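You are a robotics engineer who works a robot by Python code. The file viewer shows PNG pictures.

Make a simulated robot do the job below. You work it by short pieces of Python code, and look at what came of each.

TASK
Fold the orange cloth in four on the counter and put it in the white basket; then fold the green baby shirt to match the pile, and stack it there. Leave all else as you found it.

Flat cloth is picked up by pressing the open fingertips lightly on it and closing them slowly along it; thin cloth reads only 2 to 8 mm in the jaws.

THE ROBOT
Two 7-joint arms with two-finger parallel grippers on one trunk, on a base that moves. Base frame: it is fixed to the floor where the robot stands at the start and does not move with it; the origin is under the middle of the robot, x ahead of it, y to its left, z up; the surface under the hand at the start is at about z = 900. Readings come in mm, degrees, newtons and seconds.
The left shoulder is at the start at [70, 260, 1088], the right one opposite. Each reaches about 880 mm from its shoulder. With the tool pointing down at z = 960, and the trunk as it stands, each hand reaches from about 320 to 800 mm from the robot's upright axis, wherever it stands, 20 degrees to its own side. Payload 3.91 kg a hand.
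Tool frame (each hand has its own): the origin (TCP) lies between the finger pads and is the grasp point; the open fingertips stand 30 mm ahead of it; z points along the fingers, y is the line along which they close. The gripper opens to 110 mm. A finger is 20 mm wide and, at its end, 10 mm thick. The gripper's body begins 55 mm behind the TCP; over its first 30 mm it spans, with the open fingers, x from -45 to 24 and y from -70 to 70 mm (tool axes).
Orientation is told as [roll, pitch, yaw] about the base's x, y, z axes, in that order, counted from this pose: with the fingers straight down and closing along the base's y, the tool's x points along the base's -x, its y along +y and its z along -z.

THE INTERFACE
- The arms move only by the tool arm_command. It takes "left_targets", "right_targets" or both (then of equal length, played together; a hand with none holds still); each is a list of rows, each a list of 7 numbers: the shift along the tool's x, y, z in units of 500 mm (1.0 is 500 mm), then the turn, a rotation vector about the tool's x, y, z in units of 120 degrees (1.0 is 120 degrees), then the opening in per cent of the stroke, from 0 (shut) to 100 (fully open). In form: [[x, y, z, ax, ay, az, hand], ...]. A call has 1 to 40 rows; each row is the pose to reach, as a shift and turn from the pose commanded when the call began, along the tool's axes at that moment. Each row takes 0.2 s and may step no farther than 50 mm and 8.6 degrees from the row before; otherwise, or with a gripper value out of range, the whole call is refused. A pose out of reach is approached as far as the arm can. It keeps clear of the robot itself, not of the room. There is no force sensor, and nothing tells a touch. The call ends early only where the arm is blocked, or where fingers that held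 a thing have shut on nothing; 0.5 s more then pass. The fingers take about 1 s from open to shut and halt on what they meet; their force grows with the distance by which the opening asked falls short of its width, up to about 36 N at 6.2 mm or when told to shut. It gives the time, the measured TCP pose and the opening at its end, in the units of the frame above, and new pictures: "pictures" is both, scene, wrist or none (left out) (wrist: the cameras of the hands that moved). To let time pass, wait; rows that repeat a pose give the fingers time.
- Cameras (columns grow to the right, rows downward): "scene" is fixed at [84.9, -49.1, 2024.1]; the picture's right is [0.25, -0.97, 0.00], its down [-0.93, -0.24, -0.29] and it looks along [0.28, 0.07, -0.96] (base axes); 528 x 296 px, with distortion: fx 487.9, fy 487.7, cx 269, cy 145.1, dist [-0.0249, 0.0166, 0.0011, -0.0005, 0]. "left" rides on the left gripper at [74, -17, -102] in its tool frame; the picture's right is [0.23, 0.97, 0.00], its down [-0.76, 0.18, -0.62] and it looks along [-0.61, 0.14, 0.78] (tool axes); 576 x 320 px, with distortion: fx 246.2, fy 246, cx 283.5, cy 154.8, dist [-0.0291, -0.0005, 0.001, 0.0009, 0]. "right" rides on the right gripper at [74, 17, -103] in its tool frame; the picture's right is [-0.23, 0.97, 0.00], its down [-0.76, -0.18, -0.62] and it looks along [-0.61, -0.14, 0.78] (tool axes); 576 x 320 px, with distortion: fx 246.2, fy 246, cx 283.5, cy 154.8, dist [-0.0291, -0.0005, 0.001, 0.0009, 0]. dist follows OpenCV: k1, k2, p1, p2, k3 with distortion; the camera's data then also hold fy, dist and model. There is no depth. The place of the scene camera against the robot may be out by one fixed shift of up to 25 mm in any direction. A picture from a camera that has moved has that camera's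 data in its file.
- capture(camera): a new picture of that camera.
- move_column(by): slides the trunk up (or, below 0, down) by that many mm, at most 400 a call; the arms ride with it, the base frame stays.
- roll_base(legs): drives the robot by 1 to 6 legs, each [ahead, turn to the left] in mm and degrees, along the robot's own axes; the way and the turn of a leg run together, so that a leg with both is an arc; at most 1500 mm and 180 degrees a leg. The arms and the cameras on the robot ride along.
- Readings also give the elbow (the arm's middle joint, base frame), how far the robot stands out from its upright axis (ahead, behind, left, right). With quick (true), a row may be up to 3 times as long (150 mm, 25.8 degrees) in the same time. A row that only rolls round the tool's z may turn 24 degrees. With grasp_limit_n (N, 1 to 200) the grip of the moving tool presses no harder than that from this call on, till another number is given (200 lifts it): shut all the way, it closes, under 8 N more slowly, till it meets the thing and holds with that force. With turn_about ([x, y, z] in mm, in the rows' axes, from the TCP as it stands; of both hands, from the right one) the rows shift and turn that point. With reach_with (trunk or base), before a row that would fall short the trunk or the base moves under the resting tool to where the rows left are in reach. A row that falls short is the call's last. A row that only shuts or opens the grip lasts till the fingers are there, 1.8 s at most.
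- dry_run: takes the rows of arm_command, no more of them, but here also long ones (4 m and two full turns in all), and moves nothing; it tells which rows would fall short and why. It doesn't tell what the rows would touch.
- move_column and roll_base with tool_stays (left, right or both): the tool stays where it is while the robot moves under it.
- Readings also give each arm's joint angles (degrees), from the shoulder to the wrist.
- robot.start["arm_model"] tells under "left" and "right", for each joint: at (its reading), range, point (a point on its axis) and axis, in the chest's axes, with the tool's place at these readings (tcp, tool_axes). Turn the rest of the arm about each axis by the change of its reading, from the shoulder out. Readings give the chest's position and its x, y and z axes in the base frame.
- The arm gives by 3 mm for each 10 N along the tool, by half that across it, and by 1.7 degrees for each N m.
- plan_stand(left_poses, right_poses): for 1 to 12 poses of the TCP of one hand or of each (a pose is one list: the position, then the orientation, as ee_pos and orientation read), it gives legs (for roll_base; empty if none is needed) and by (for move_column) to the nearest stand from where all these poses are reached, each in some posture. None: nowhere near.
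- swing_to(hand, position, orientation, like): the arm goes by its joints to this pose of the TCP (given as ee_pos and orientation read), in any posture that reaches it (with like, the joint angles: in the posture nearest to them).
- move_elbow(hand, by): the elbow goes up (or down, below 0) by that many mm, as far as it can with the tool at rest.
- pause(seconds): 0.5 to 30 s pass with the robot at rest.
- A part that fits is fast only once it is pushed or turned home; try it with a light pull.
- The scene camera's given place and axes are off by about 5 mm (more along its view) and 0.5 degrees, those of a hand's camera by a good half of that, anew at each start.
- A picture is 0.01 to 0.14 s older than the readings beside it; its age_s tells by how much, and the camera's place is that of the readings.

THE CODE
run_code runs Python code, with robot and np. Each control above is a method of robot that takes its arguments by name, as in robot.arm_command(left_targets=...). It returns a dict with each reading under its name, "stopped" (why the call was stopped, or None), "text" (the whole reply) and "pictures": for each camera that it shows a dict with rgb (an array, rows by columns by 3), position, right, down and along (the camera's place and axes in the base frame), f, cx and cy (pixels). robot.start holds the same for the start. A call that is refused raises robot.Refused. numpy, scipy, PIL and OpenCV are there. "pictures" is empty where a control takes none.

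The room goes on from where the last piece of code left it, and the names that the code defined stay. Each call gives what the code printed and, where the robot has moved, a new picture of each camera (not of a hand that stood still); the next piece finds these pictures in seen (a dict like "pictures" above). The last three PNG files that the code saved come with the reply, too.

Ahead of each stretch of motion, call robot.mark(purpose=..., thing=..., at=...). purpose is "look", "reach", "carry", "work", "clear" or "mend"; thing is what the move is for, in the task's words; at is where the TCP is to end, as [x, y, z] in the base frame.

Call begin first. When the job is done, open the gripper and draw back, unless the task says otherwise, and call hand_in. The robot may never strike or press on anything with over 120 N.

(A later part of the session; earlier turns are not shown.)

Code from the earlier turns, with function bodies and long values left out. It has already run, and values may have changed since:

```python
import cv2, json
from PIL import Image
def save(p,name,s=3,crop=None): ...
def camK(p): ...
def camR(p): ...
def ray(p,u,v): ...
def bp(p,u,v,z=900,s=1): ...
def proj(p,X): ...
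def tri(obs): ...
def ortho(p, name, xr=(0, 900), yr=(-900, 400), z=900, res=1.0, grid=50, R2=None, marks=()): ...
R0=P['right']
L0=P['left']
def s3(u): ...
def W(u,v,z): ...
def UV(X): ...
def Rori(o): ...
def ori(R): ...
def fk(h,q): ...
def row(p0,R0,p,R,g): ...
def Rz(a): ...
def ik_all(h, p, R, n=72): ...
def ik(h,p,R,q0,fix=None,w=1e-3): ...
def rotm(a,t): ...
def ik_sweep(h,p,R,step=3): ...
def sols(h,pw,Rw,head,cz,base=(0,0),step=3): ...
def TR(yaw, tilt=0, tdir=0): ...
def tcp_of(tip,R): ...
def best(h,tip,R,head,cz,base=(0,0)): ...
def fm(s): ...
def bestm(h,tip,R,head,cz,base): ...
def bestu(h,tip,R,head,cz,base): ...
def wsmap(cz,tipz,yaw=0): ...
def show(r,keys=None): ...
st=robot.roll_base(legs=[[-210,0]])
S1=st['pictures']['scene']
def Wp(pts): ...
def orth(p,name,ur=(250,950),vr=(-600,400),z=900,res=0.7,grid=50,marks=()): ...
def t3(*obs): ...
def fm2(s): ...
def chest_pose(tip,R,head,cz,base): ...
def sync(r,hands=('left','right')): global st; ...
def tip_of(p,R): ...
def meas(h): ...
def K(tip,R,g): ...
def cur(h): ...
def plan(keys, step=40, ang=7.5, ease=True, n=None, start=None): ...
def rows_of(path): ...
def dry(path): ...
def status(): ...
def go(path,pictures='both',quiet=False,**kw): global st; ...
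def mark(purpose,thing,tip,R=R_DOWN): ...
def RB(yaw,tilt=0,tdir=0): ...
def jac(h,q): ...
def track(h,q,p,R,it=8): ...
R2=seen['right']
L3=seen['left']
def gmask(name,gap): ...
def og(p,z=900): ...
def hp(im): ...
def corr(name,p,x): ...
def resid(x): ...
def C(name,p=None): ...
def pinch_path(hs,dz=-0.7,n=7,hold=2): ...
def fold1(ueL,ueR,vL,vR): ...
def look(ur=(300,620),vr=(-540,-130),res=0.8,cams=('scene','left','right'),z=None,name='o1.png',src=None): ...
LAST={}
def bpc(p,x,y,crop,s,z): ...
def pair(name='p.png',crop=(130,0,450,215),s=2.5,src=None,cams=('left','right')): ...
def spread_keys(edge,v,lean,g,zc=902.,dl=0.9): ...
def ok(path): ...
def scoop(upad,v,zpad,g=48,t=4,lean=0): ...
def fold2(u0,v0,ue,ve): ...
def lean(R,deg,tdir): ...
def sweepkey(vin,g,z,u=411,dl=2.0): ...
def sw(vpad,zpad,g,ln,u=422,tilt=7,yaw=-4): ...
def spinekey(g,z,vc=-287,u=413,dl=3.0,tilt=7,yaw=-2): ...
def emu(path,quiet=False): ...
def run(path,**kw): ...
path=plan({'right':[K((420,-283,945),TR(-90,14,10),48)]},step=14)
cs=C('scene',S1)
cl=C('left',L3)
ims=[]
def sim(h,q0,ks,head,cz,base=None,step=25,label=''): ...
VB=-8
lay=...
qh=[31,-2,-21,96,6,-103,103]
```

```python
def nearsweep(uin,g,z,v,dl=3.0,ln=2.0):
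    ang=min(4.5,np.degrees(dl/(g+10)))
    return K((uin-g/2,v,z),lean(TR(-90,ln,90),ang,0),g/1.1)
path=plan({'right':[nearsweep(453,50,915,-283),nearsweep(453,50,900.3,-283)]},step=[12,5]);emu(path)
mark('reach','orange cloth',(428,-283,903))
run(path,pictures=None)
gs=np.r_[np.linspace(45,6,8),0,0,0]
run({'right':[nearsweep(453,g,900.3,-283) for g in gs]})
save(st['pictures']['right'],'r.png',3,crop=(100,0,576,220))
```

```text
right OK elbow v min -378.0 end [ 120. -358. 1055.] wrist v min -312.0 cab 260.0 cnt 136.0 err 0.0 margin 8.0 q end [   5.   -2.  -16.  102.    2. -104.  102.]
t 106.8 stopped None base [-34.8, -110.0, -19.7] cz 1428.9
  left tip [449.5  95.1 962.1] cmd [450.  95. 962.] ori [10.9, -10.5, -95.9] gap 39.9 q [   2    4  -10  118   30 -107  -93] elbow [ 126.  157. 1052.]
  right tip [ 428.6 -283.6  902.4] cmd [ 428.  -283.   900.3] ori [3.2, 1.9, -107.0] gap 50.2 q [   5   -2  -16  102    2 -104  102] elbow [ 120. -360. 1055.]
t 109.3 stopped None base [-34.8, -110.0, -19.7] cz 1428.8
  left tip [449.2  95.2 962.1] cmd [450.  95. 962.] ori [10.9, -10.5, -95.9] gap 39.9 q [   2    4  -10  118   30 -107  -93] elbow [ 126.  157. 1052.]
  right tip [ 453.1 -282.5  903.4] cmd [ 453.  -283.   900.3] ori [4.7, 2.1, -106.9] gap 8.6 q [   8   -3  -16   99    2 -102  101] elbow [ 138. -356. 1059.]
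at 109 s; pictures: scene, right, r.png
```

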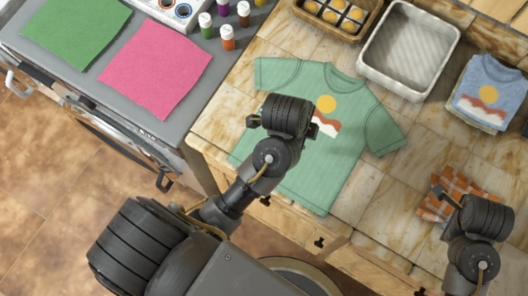

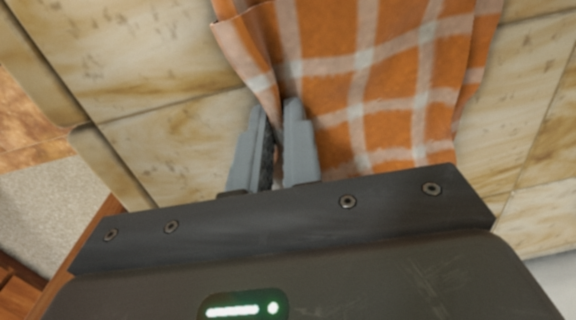

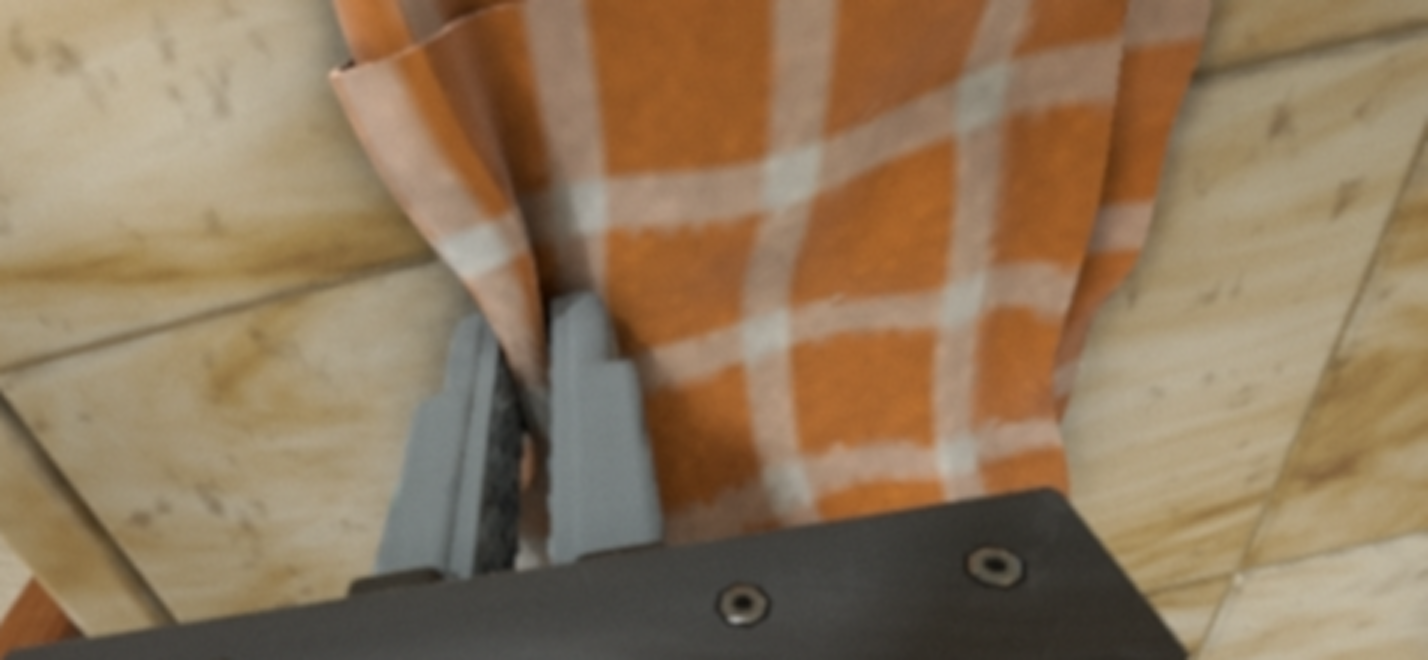

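```python
kk=[K((470,-284,945),TR(-90,14,12),0),K((540,-295,1020),TR(-95,26,8),0),K((645,-325,1108),TR(-105,38,2),0)]
path=plan({'right':kk},step=[20,28,32]);emu(path)
mark('carry','orange cloth',(745,VB,916),TR(-90,14,0))
run(path,pictures=None)
r=robot.roll_base(legs=[[0,29.7]]);sync(r);status()
save(r['pictures']['scene'],'s.png',5,crop=(270,0,528,200))
save(robot.capture(camera='right')['pictures']['right'],'r.png',2.5)
```

```text
right OK elbow v min -380.0 end [ 257. -380. 1108.] wrist v min -336.0 cab 90.0 cnt 128.0 err 0.0 margin 13.0 q end [ 28.  -0. -13. 103.   6. -92. 110.]
t 112.2 stopped None base [-34.8, -110.0, -19.7] cz 1429.0
  left tip [450.   95.1 961.8] cmd [450.  95. 962.] ori [10.9, -10.5, -95.9] gap 39.9 q [   2    4  -10  118   30 -107  -93] elbow [ 126.  157. 1052.]
  right tip [ 645.  -325.6 1108.6] cmd [ 645. -325. 1108.] ori [37.1, 10.2, -118.5] gap 3.6 q [ 27   0 -14 103   5 -92 111] elbow [ 257. -383. 1107.]
t 114.5 stopped None base [-34.4, -110.0, 10.3] cz 1429.0
  left tip [283.7 292.4 962.2] cmd [283.7 292.4 962.2] ori [10.9, -10.5, -65.8] gap 39.9 q [   2    4  -10  118   30 -107  -93] elbow [ -28.  183. 1052.]
  right tip [ 662.5   26.8 1107.8] cmd [ 662.5   26.8 1107.8] ori [37.0, 10.3, -88.2] gap 3.3 q [ 27   0 -13 103   5 -92 110] elbow [ 353. -215. 1107.]
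at 115 s; pictures: scene, right, left, s.png, r.png
```

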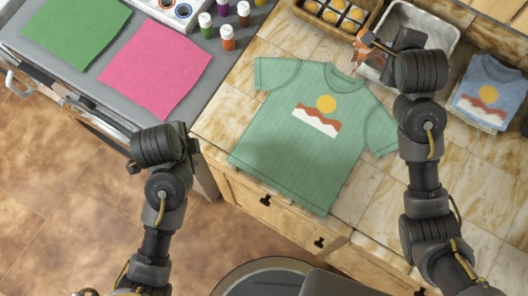

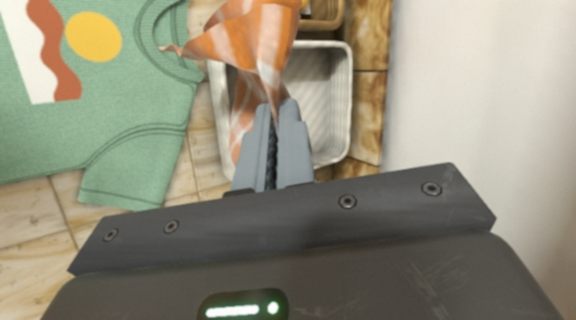

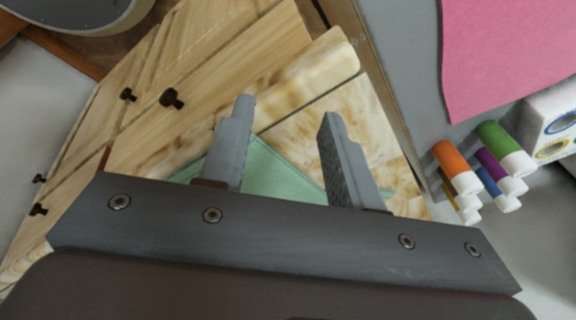

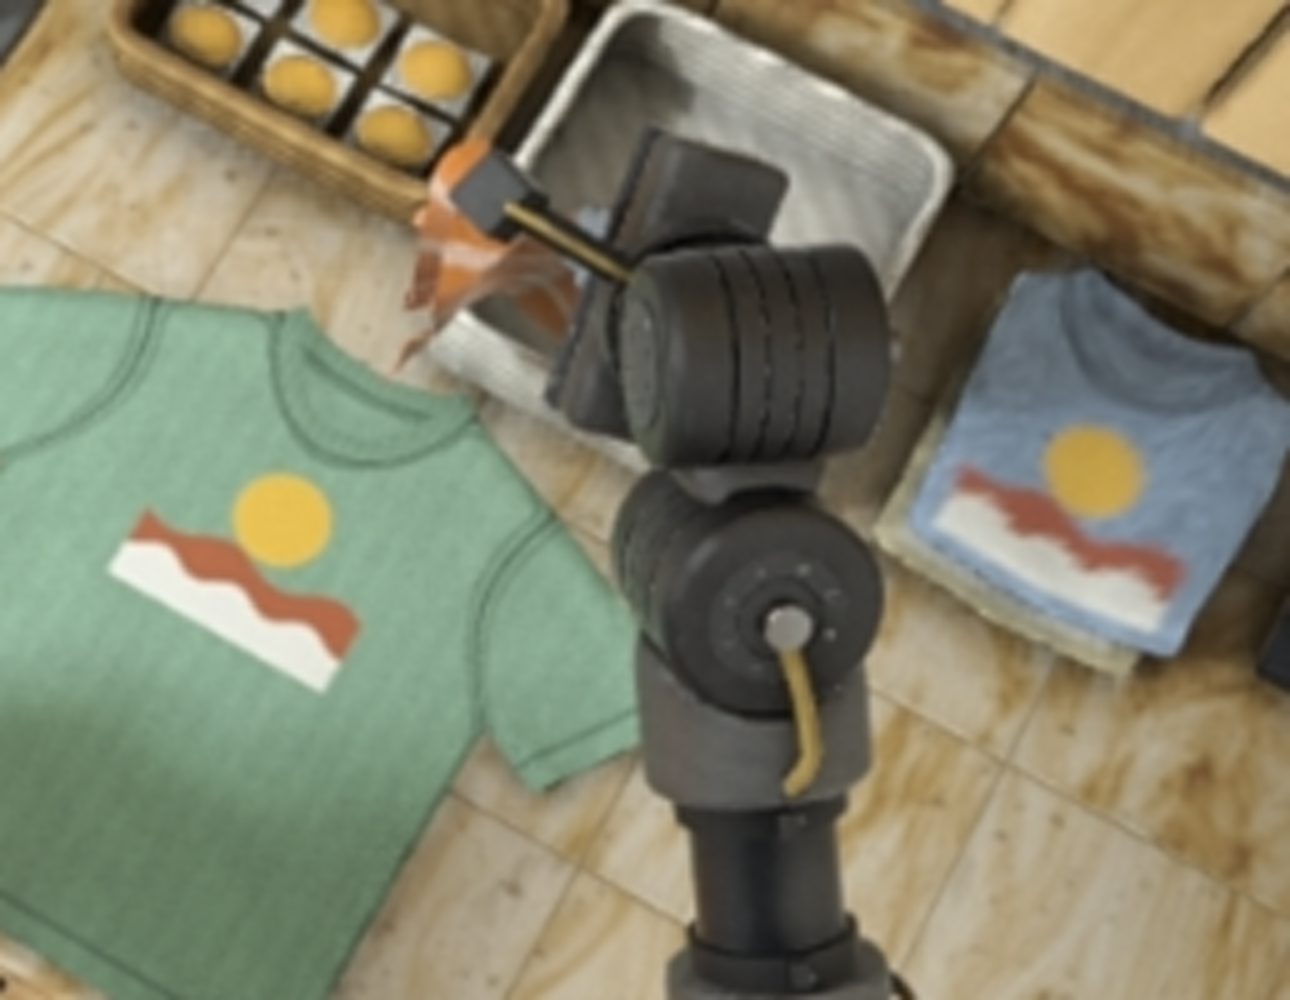

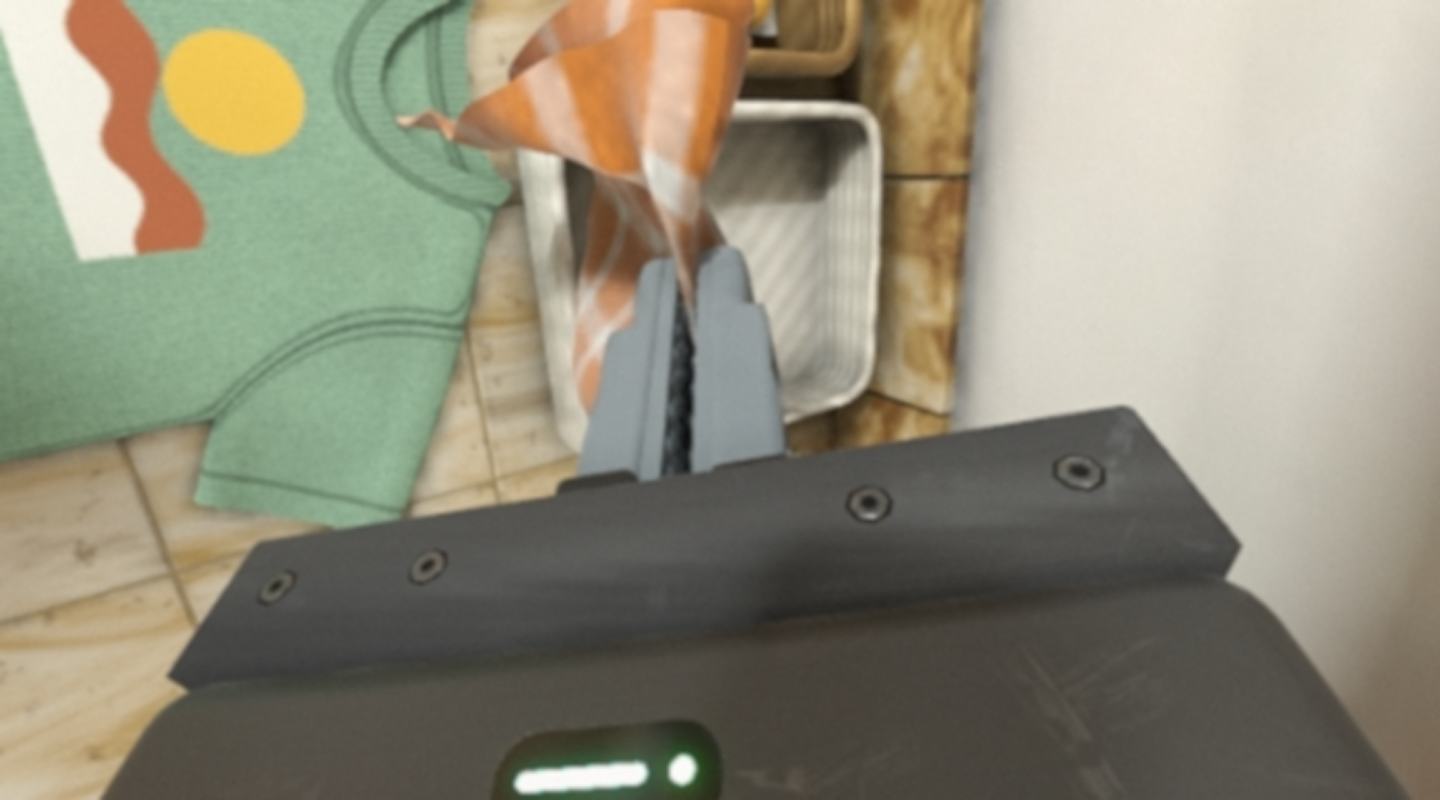

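```python
qn=np.array(st['right_joint angles']);p,R=meas('right');c=np.array(st['chest position'])
def qafter(h,head,cz=None):
    q=np.array(st[h+'_joint angles']);p,R=meas(h);c=np.array(st['chest position']);h0=st['robot x, y, heading'][2];z0=c[2]
    for s in np.linspace(0,1,15):
        Rb=Rz(h0+(head-h0)*s);c[2]=z0+((cz or z0)-z0)*s;q=track(h,q,Rb.T@(p-c),Rb.T@R)
    return q
lay=[K((675,0,1075),TR(-90,36,12),0),K((720,VB,1030),TR(-90,32,6),0),K((780,VB,990),TR(-90,28,0),0),K((822,VB,955),TR(-90,24,0),0),K((842,VB,930),TR(-90,21,0),0),K((846,VB,917),TR(-90,20,0),0),K((862,VB,925),TR(-90,25,0),0)]
for head in (24,28,32):
    q=qafter('right',head);print(q.round());sim('right',q,lay,head,1429)
```

```text
[ 19.   7.   1. 116.   8. -97. 107.]
 right head 24 cz 1429: err 0.0 elbow v -269 cab 68 cnt 109 J2min 10 J4min 33 J5 -0..8 J6min -99 J7 113..138 end [ 47.  15.  -4.  33.   1. -60. 123.]
[ 16.   8.   6. 120.   9. -99. 105.]
 right head 28 cz 1429: err 0.0 elbow v -266 cab 68 cnt 104 J2min 11 J4min 43 J5 -0..9 J6min -100 J7 112..139 end [ 41.  19.   2.  43.   1. -64. 123.]
[  14.    9.   11.  123.   11. -100.  102.]
 right head 32 cz 1429: err 0.0 elbow v -261 cab 68 cnt 99 J2min 12 J4min 50 J5 -1..10 J6min -100 J7 109..138 end [ 35.  21.   7.  50.   1. -67. 122.]
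at 115 s; pictures: none, as the robot has not moved
```

```python
r=robot.roll_base(legs=[[0,16]],tool_stays='right');sync(r);status()
lay=[K((678,2,1075),TR(-90,36,12),0),K((720,VB-3,1030),TR(-90,32,6),0),K((780,VB-3,990),TR(-90,28,0),0),K((822,VB-3,957),TR(-90,24,0),0),K((840,VB-3,932),TR(-90,21,0),0)]
path=plan({'right':lay},step=[22,22,20,16,12]);emu(path)
mark('carry','orange cloth',(845,VB,918),TR(-90,20,0))
run(path)
save(st['pictures']['scene'],'s.png',8,crop=(330,0,480,120));save(st['pictures']['right'],'r.png',3,crop=(0,0,476,220))
```

```text
t 118.9 stopped None base [-32.3, -111.7, 26.5] cz 1429.0
  left tip [158.4 355.7 962.3] cmd [158.4 355.7 962.3] ori [10.7, -10.5, -49.4] gap 39.9 q [   2    4  -10  118   30 -108  -92] elbow [-110.  164. 1052.]
  right tip [ 661.7   28.7 1107.8] cmd [ 661.7   28.7 1107.8] ori [37.0, 10.3, -87.9] gap 3.3 q [ 17   8   3 118  11 -98 105] elbow [ 367. -199. 1081.]
right OK elbow v min -265.0 end [ 490. -160. 1172.] wrist v min -79.0 cab 68.0 cnt 107.0 err 0.0 margin 16.0 q end [ 40.  17.   3.  47.   1. -71. 121.]
t 122.8 stopped None base [-32.3, -111.7, 26.4] cz 1429.0
  left tip [158.6 355.5 962.3] cmd [158.4 355.7 962.3] ori [10.7, -10.5, -49.4] gap 39.9 q [   2    4  -10  118   30 -108  -92] elbow [-110.  164. 1052.]
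  right tip [840.2 -11.4 931.5] cmd [840. -11. 932.] ori [21.2, 0.0, -107.2] gap 3.3 q [ 40  16   3  48   3 -71 119] elbow [ 489. -158. 1170.]
at 123 s; pictures: scene, right, left, s.png, r.png
```

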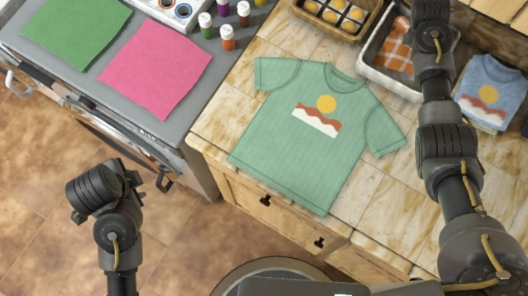

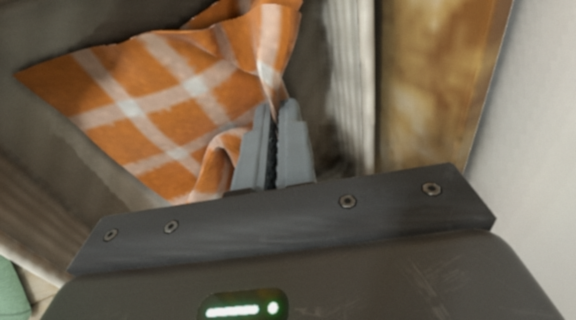

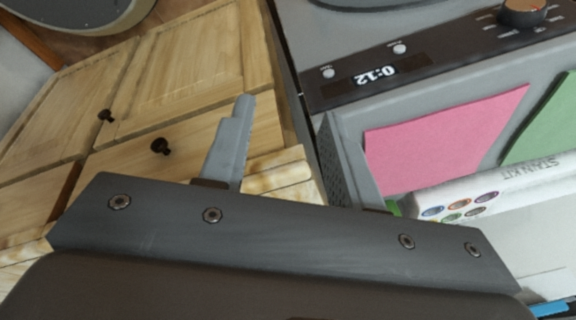

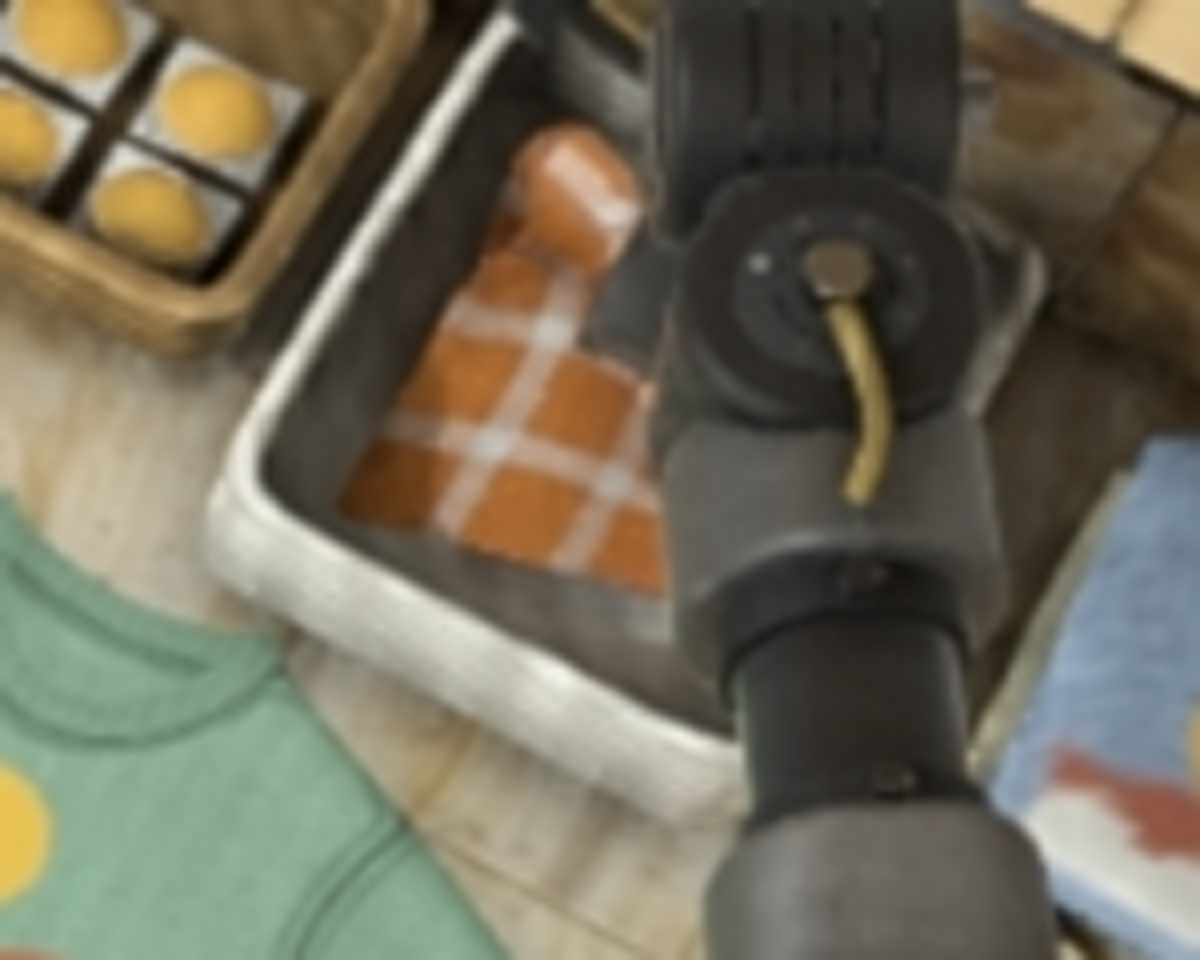

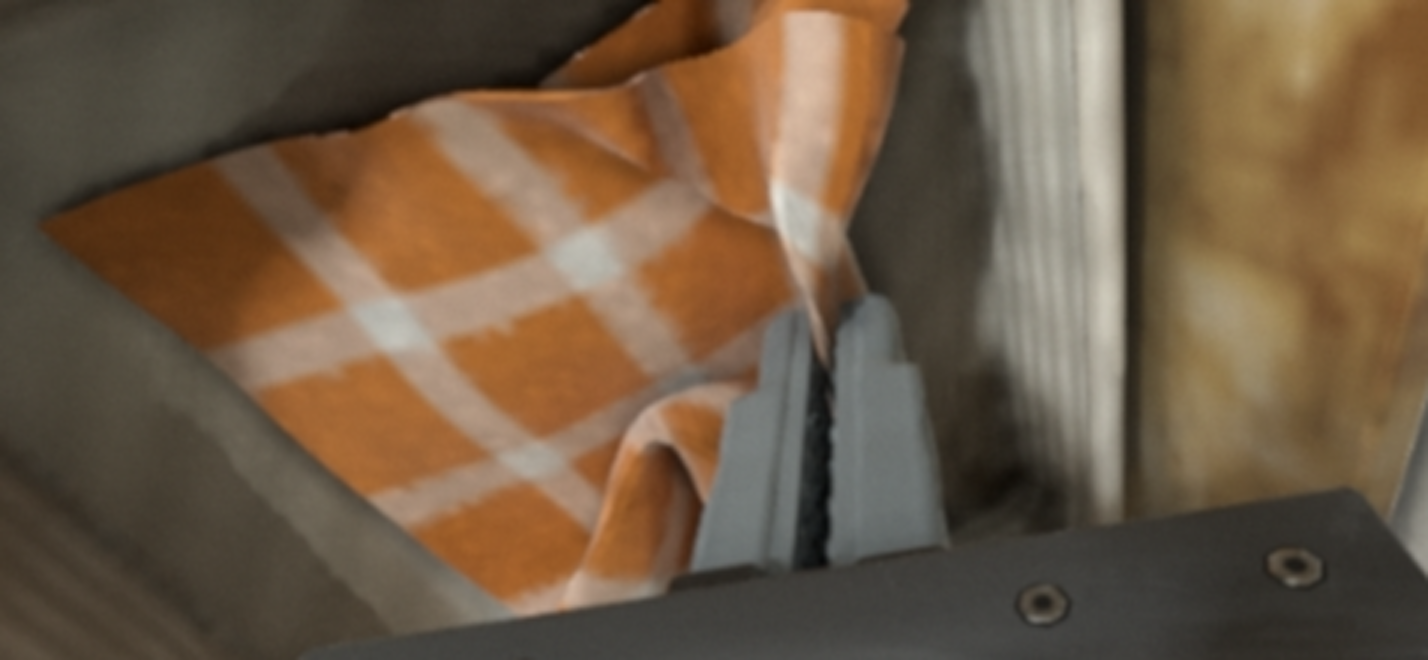

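```python
kk=[K((839,-11,921),TR(-90,20,0),0),K((843,-11,921),TR(-90,20,0),10),K((849,-11,922),TR(-90,20,0),20),K((854,-11,923),TR(-90,20,0),29)]
path={'right':[K((840,-11,926),TR(-90,20.5,0),0)]+kk+[kk[-1]]}
mark('clear','orange cloth',(854,-11,923),TR(-90,20,0))
run(path)
save(st['pictures']['scene'],'s.png',8,crop=(330,0,480,120));save(st['pictures']['right'],'r.png',3,crop=(0,0,476,220))
```

```text
t 124.1 stopped None base [-32.3, -111.7, 26.4] cz 1429.0
  left tip [158.6 355.5 962.3] cmd [158.4 355.7 962.3] ori [10.7, -10.5, -49.4] gap 39.9 q [   2    4  -10  118   30 -108  -92] elbow [-110.  164. 1052.]
  right tip [853.9 -11.1 922.5] cmd [854. -11. 923.] ori [19.9, -0.2, -107.2] gap 31.4 q [ 45  17   3  36   2 -66 118] elbow [ 507. -145. 1196.]
at 124 s; pictures: scene, right, s.png, r.png
```

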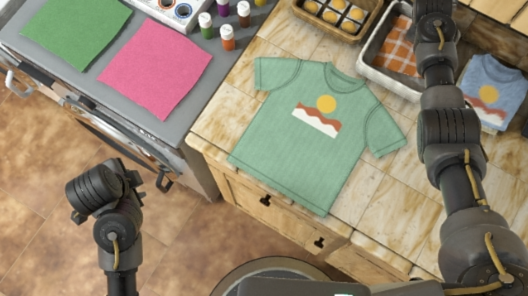

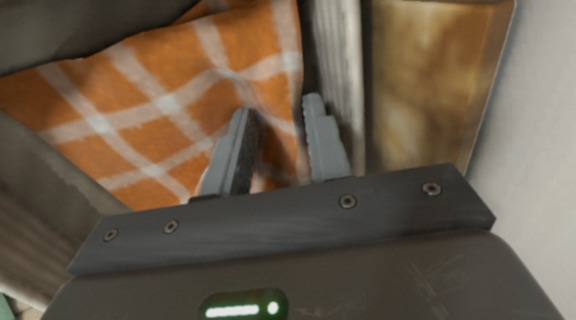

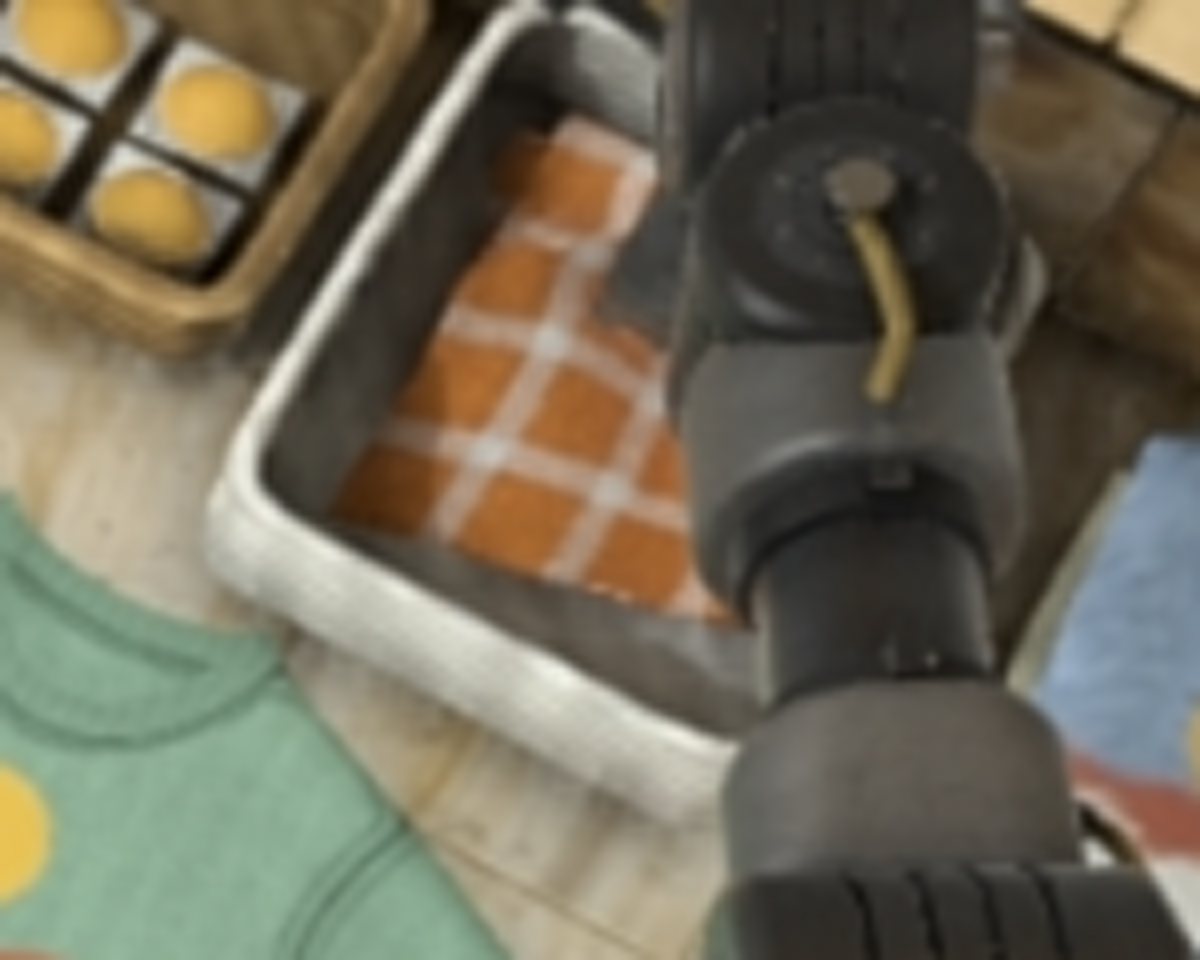

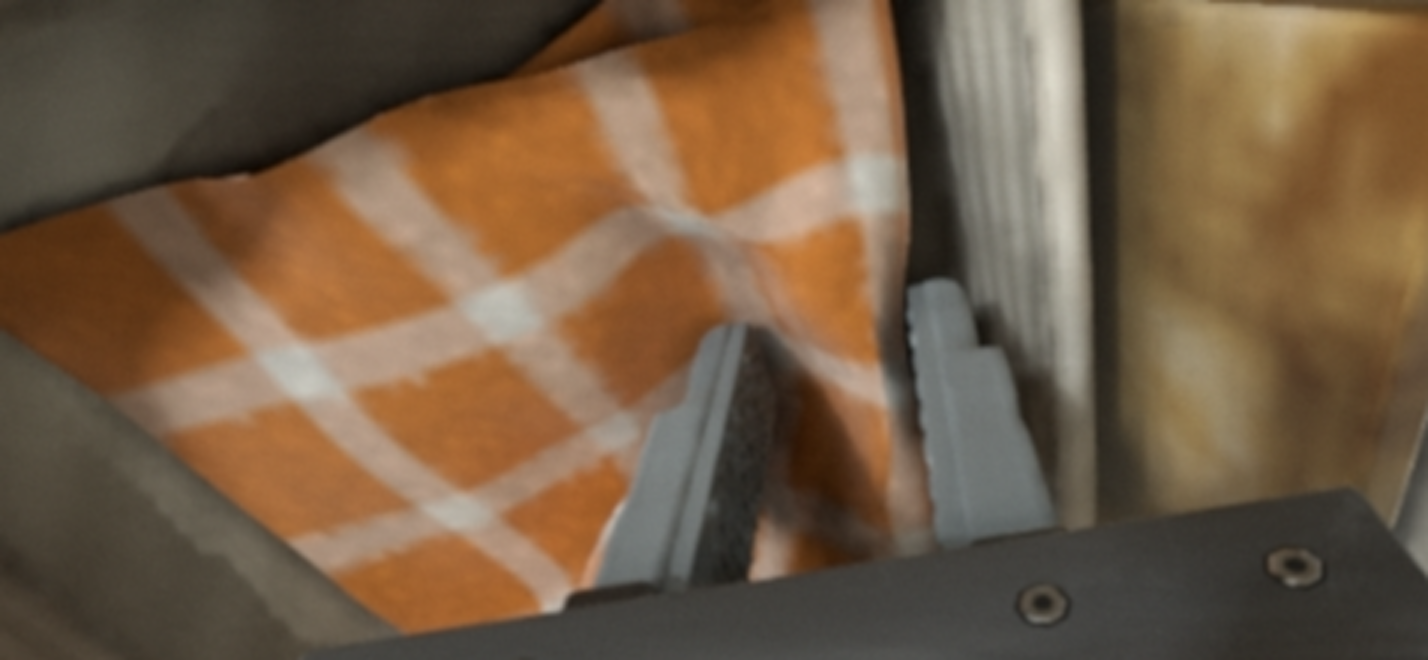

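```python
kk=[K((850,-11,960),TR(-90,22,0),29),K((815,-15,1010),TR(-90,24,0),35),K((740,-50,1030),TR(-90,24,0),40),K((660,-110,1010),TR(-90,20,10),45)]
path=plan({'right':kk},step=[14,28,38,38]);emu(path)
mark('clear','orange cloth',(660,-110,1010),TR(-90,20,10))
run(path)
save(st['pictures']['scene'],'s.png',8,crop=(330,0,480,120));save(st['pictures']['right'],'r.png',2.5)
orth(C('scene',st['pictures']['scene']),'o1.png',(660,930),(-130,110),912,0.35,25);
```

```text
right OK elbow v min -257.0 end [ 348. -257. 1069.] wrist v min -147.0 cab 76.0 cnt 94.0 err 0.0 margin 10.0 q end [   9.   11.   15.  113.    9. -105.  111.]
t 127.2 stopped None base [-32.3, -111.7, 26.4] cz 1428.4
  left tip [158.7 355.4 962.3] cmd [158.4 355.7 962.3] ori [10.7, -10.5, -49.4] gap 39.9 q [   2    4  -10  118   30 -108  -92] elbow [-110.  164. 1052.]
  right tip [ 660.1 -110.2 1009.9] cmd [ 660. -110. 1010.] ori [19.7, 3.4, -106.6] gap 50.2 q [   9   10   16  113    5 -105  112] elbow [ 345. -251. 1067.]
at 127 s; pictures: scene, right, s.png, r.png, o1.png
```

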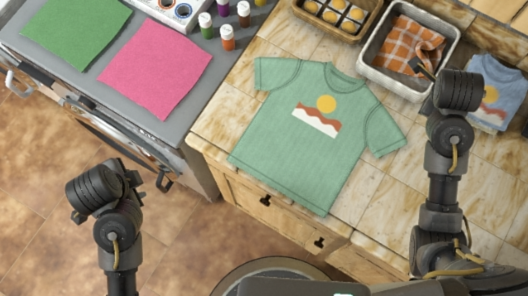

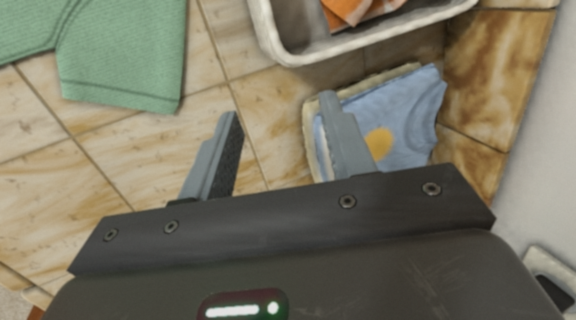

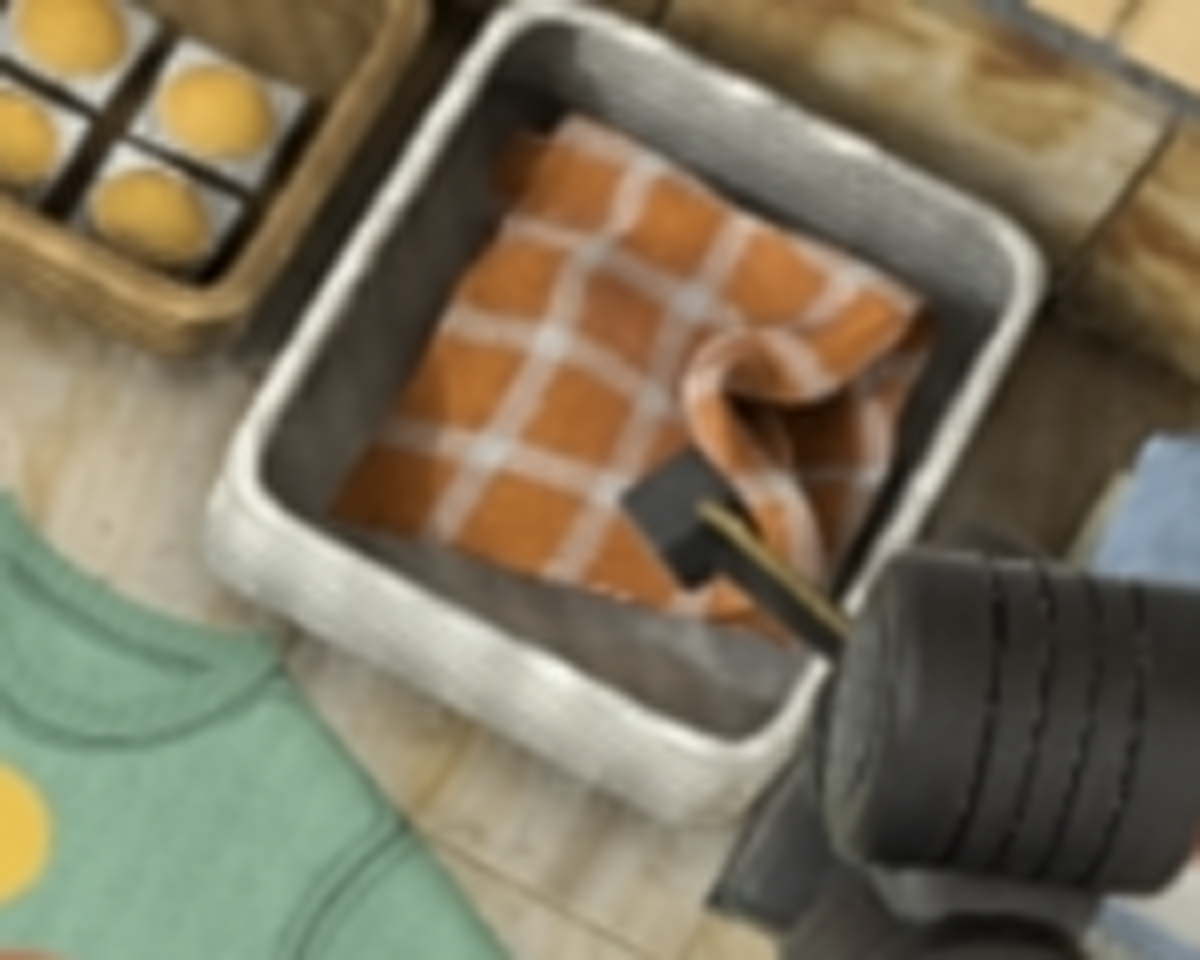

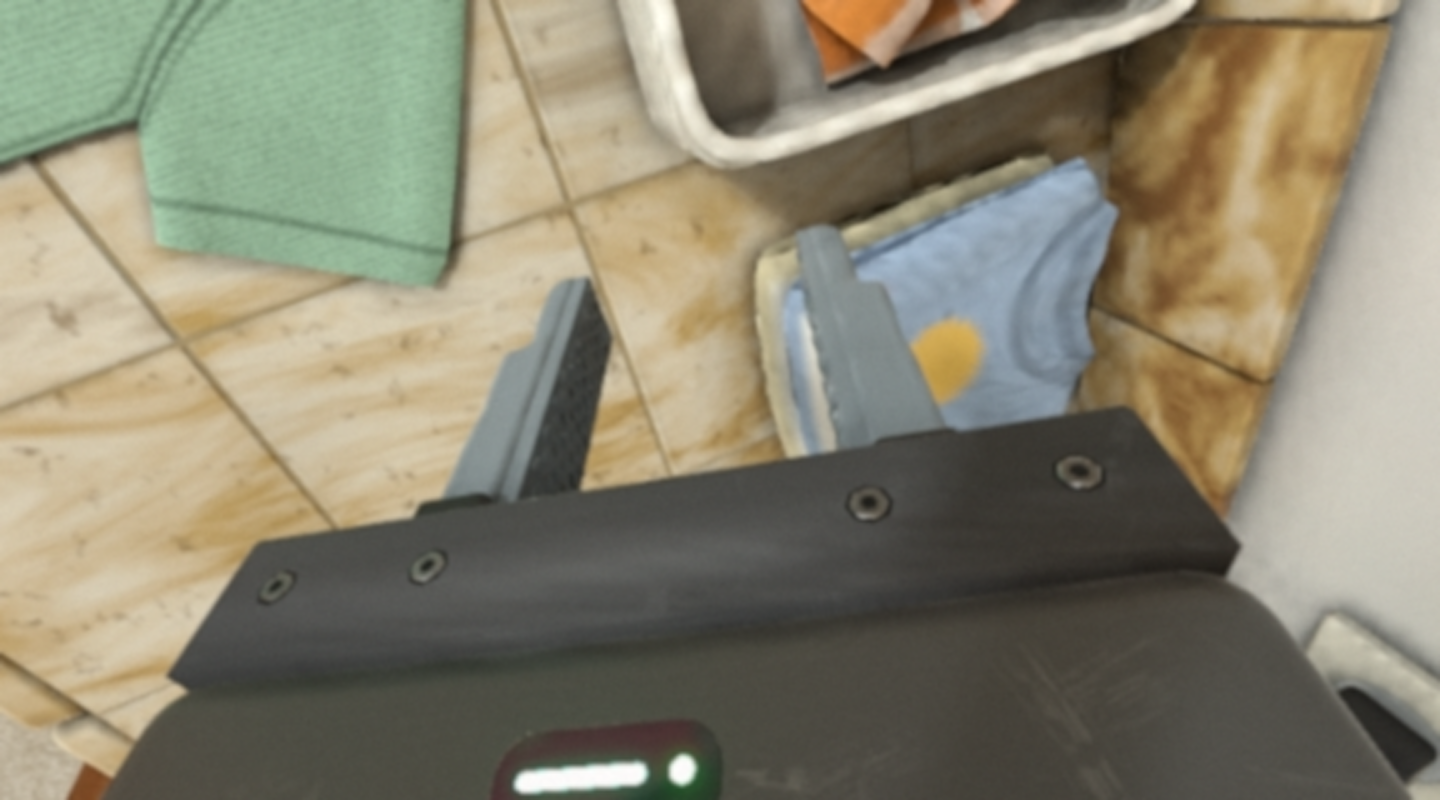

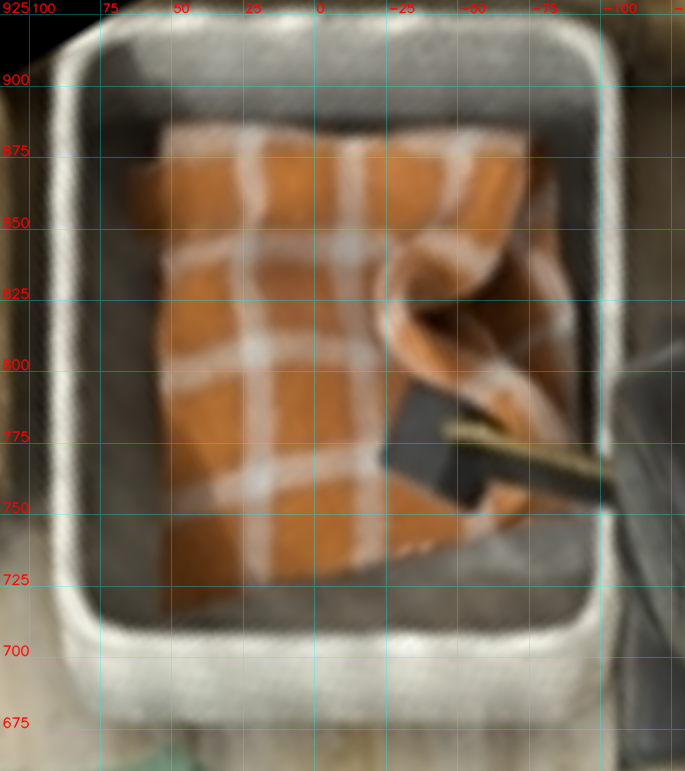

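```python
kk=[K((760,-40,1010),TR(-90,22,4),25),K((812,0,975),TR(-90,20,0),12),K((818,2,932),TR(-90,18,0),12)]
path=plan({'right':kk},step=[38,30,16]);emu(path)
mark('mend','orange cloth',(818,2,932),TR(-90,18,0))
SB=st['pictures']['scene']
run(path)
save(st['pictures']['right'],'r.png',3,crop=(50,0,526,220))
```

```text
right OK elbow v min -245.0 end [ 481. -153. 1165.] wrist v min -140.0 cab 93.0 cnt 97.0 err 0.0 margin 11.0 q end [ 39.  15.   4.  51.   2. -76. 120.]
t 129.6 stopped None base [-32.3, -111.7, 26.4] cz 1428.4
  left tip [158.6 355.3 962.4] cmd [158.4 355.7 962.3] ori [10.7, -10.5, -49.4] gap 39.9 q [   2    4  -10  118   30 -108  -92] elbow [-110.  164. 1052.]
  right tip [818.5   0.9 931.3] cmd [818.   2. 932.] ori [18.3, 0.0, -106.8] gap 12.9 q [ 39  14   4  51   5 -76 117] elbow [ 479. -151. 1164.]
at 130 s; pictures: scene, right, r.png
```

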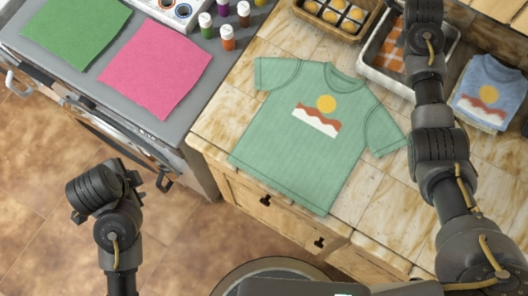

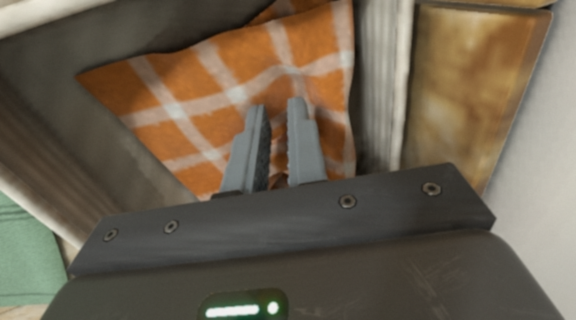

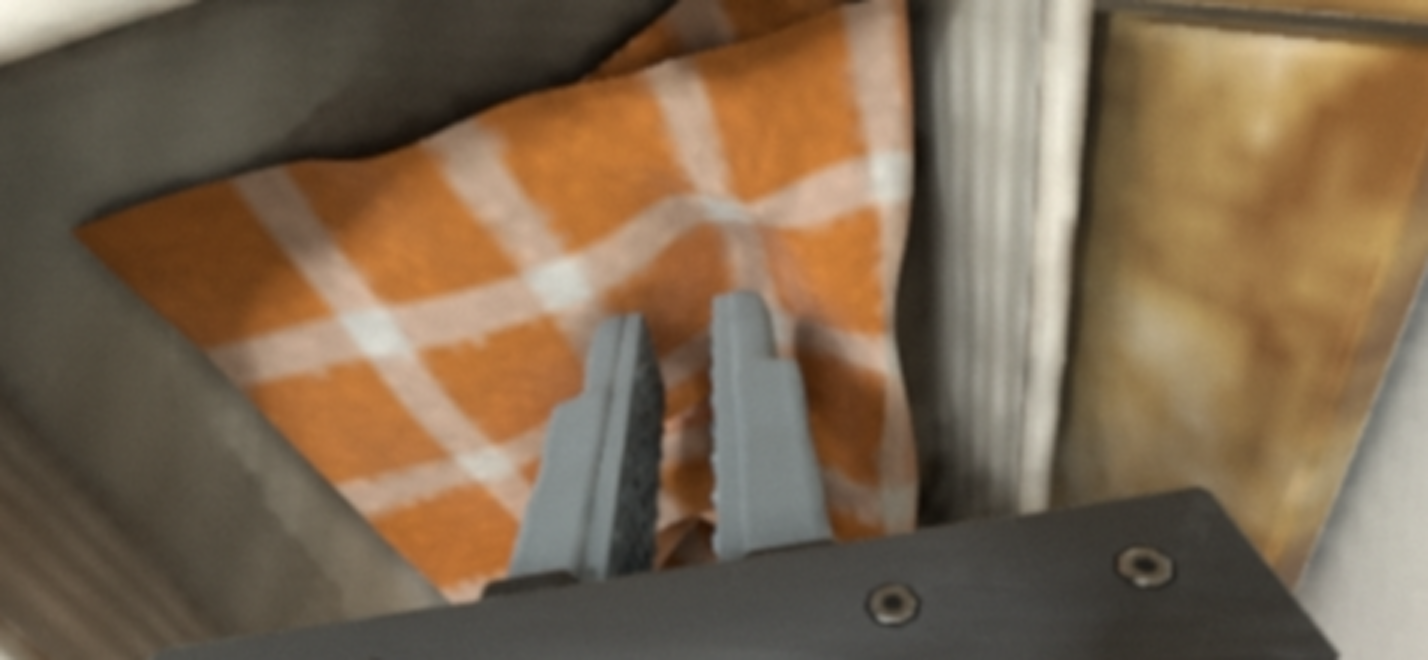

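```python
Rq=TR(-90,16,0)
kk=[K((817,-25,927),Rq,12),K((814,-55,925),Rq,12),K((810,-71,922),Rq,12),K((785,-72,920),Rq,12),K((770,-66,935),Rq,12),K((750,-45,985),TR(-90,20,0),25),K((715,-10,1005),TR(-90,22,0),35)]
path=plan({'right':kk},step=[12,12,10,10,12,25,30]);emu(path)
mark('mend','orange cloth',(785,-72,920),Rq)
run(path)
save(st['pictures']['scene'],'s.png',8,crop=(330,0,480,120));save(st['pictures']['right'],'r.png',3,crop=(150,0,576,220))
```

```text
right OK elbow v min -213.0 end [ 422. -213. 1105.] wrist v min -103.0 cab 99.0 cnt 130.0 err 0.0 margin 16.0 q end [ 23.  16.  -3.  93.   7. -99. 126.]
t 133.7 stopped None base [-32.3, -111.7, 26.4] cz 1429.6
  left tip [158.6 355.4 962.4] cmd [158.4 355.7 962.3] ori [10.7, -10.4, -49.4] gap 39.9 q [   2    3  -10  118   30 -107  -92] elbow [-109.  163. 1053.]
  right tip [ 715.1  -11.  1005. ] cmd [ 715.  -10. 1005.] ori [21.8, -0.1, -107.1] gap 38.9 q [ 23  16  -2  92   6 -99 127] elbow [ 422. -213. 1106.]
at 134 s; pictures: scene, right, s.png, r.png
```

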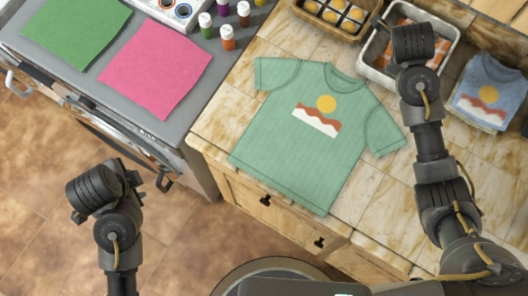

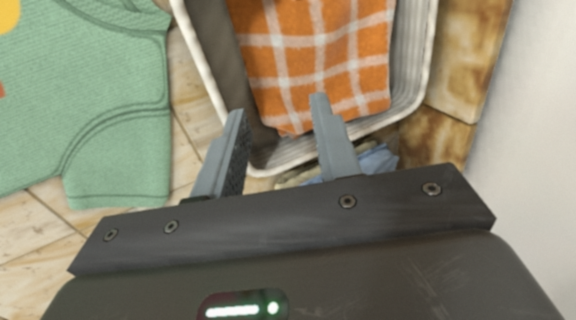

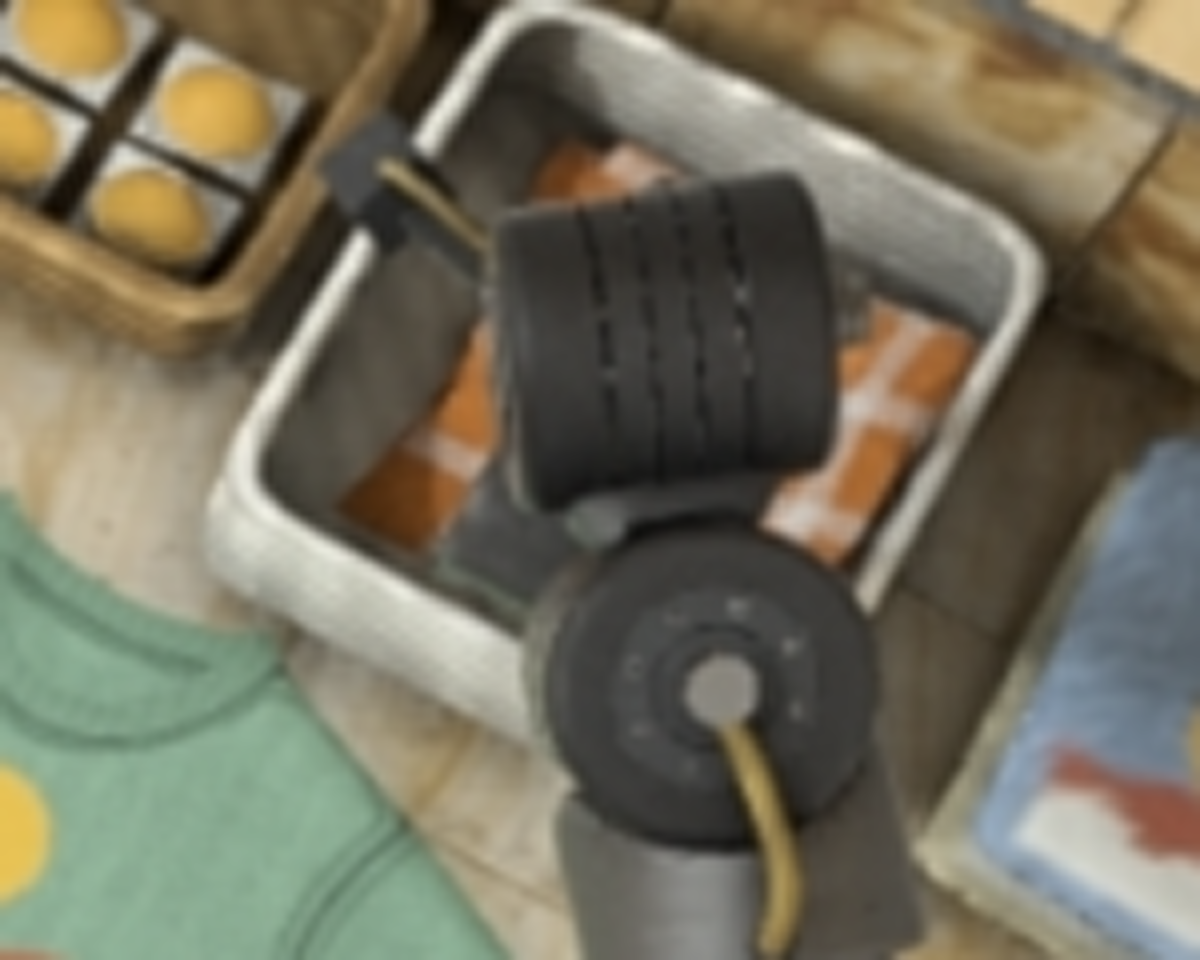

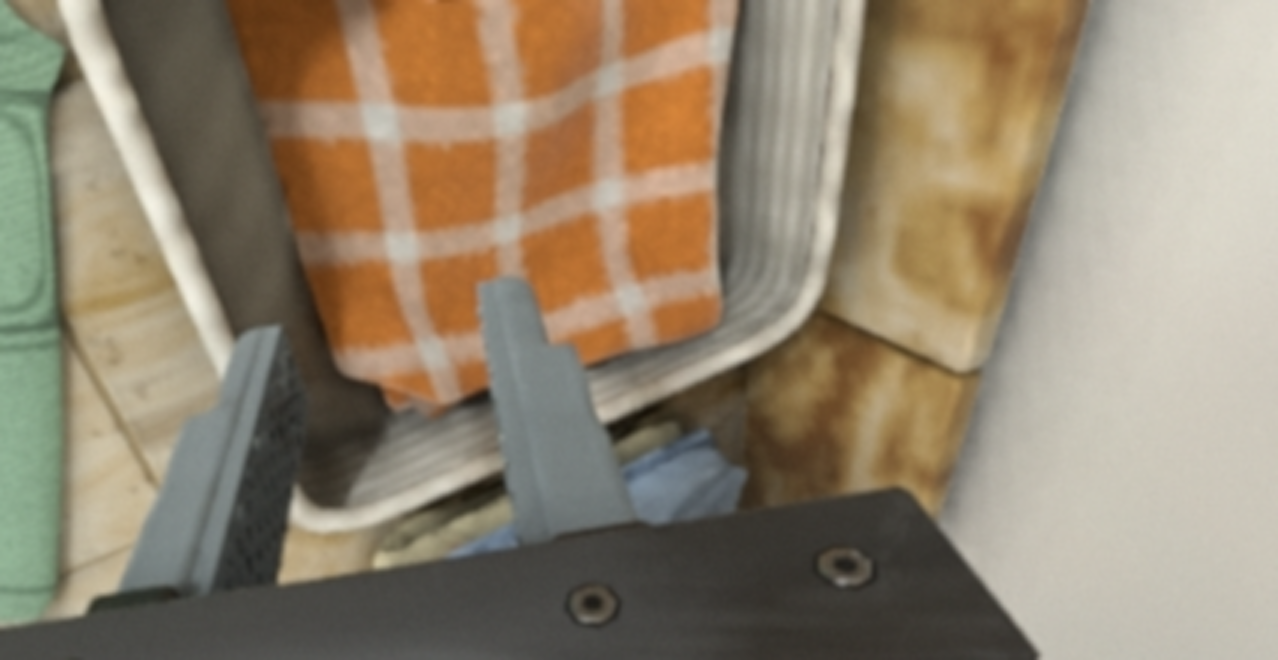

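```python
Rn=st['pictures']['right']
save(Rn,'a.png',6,crop=(0,0,200,220))
save(L0,'b.png',6,crop=(0,0,210,110))
a=cv2.resize(R2['rgb'][0:180,280:576],None,fx=5,fy=5,interpolation=cv2.INTER_CUBIC)
Image.fromarray(a).save('c.png')
```

```text
at 134 s; pictures: a.png, b.png, c.png
```

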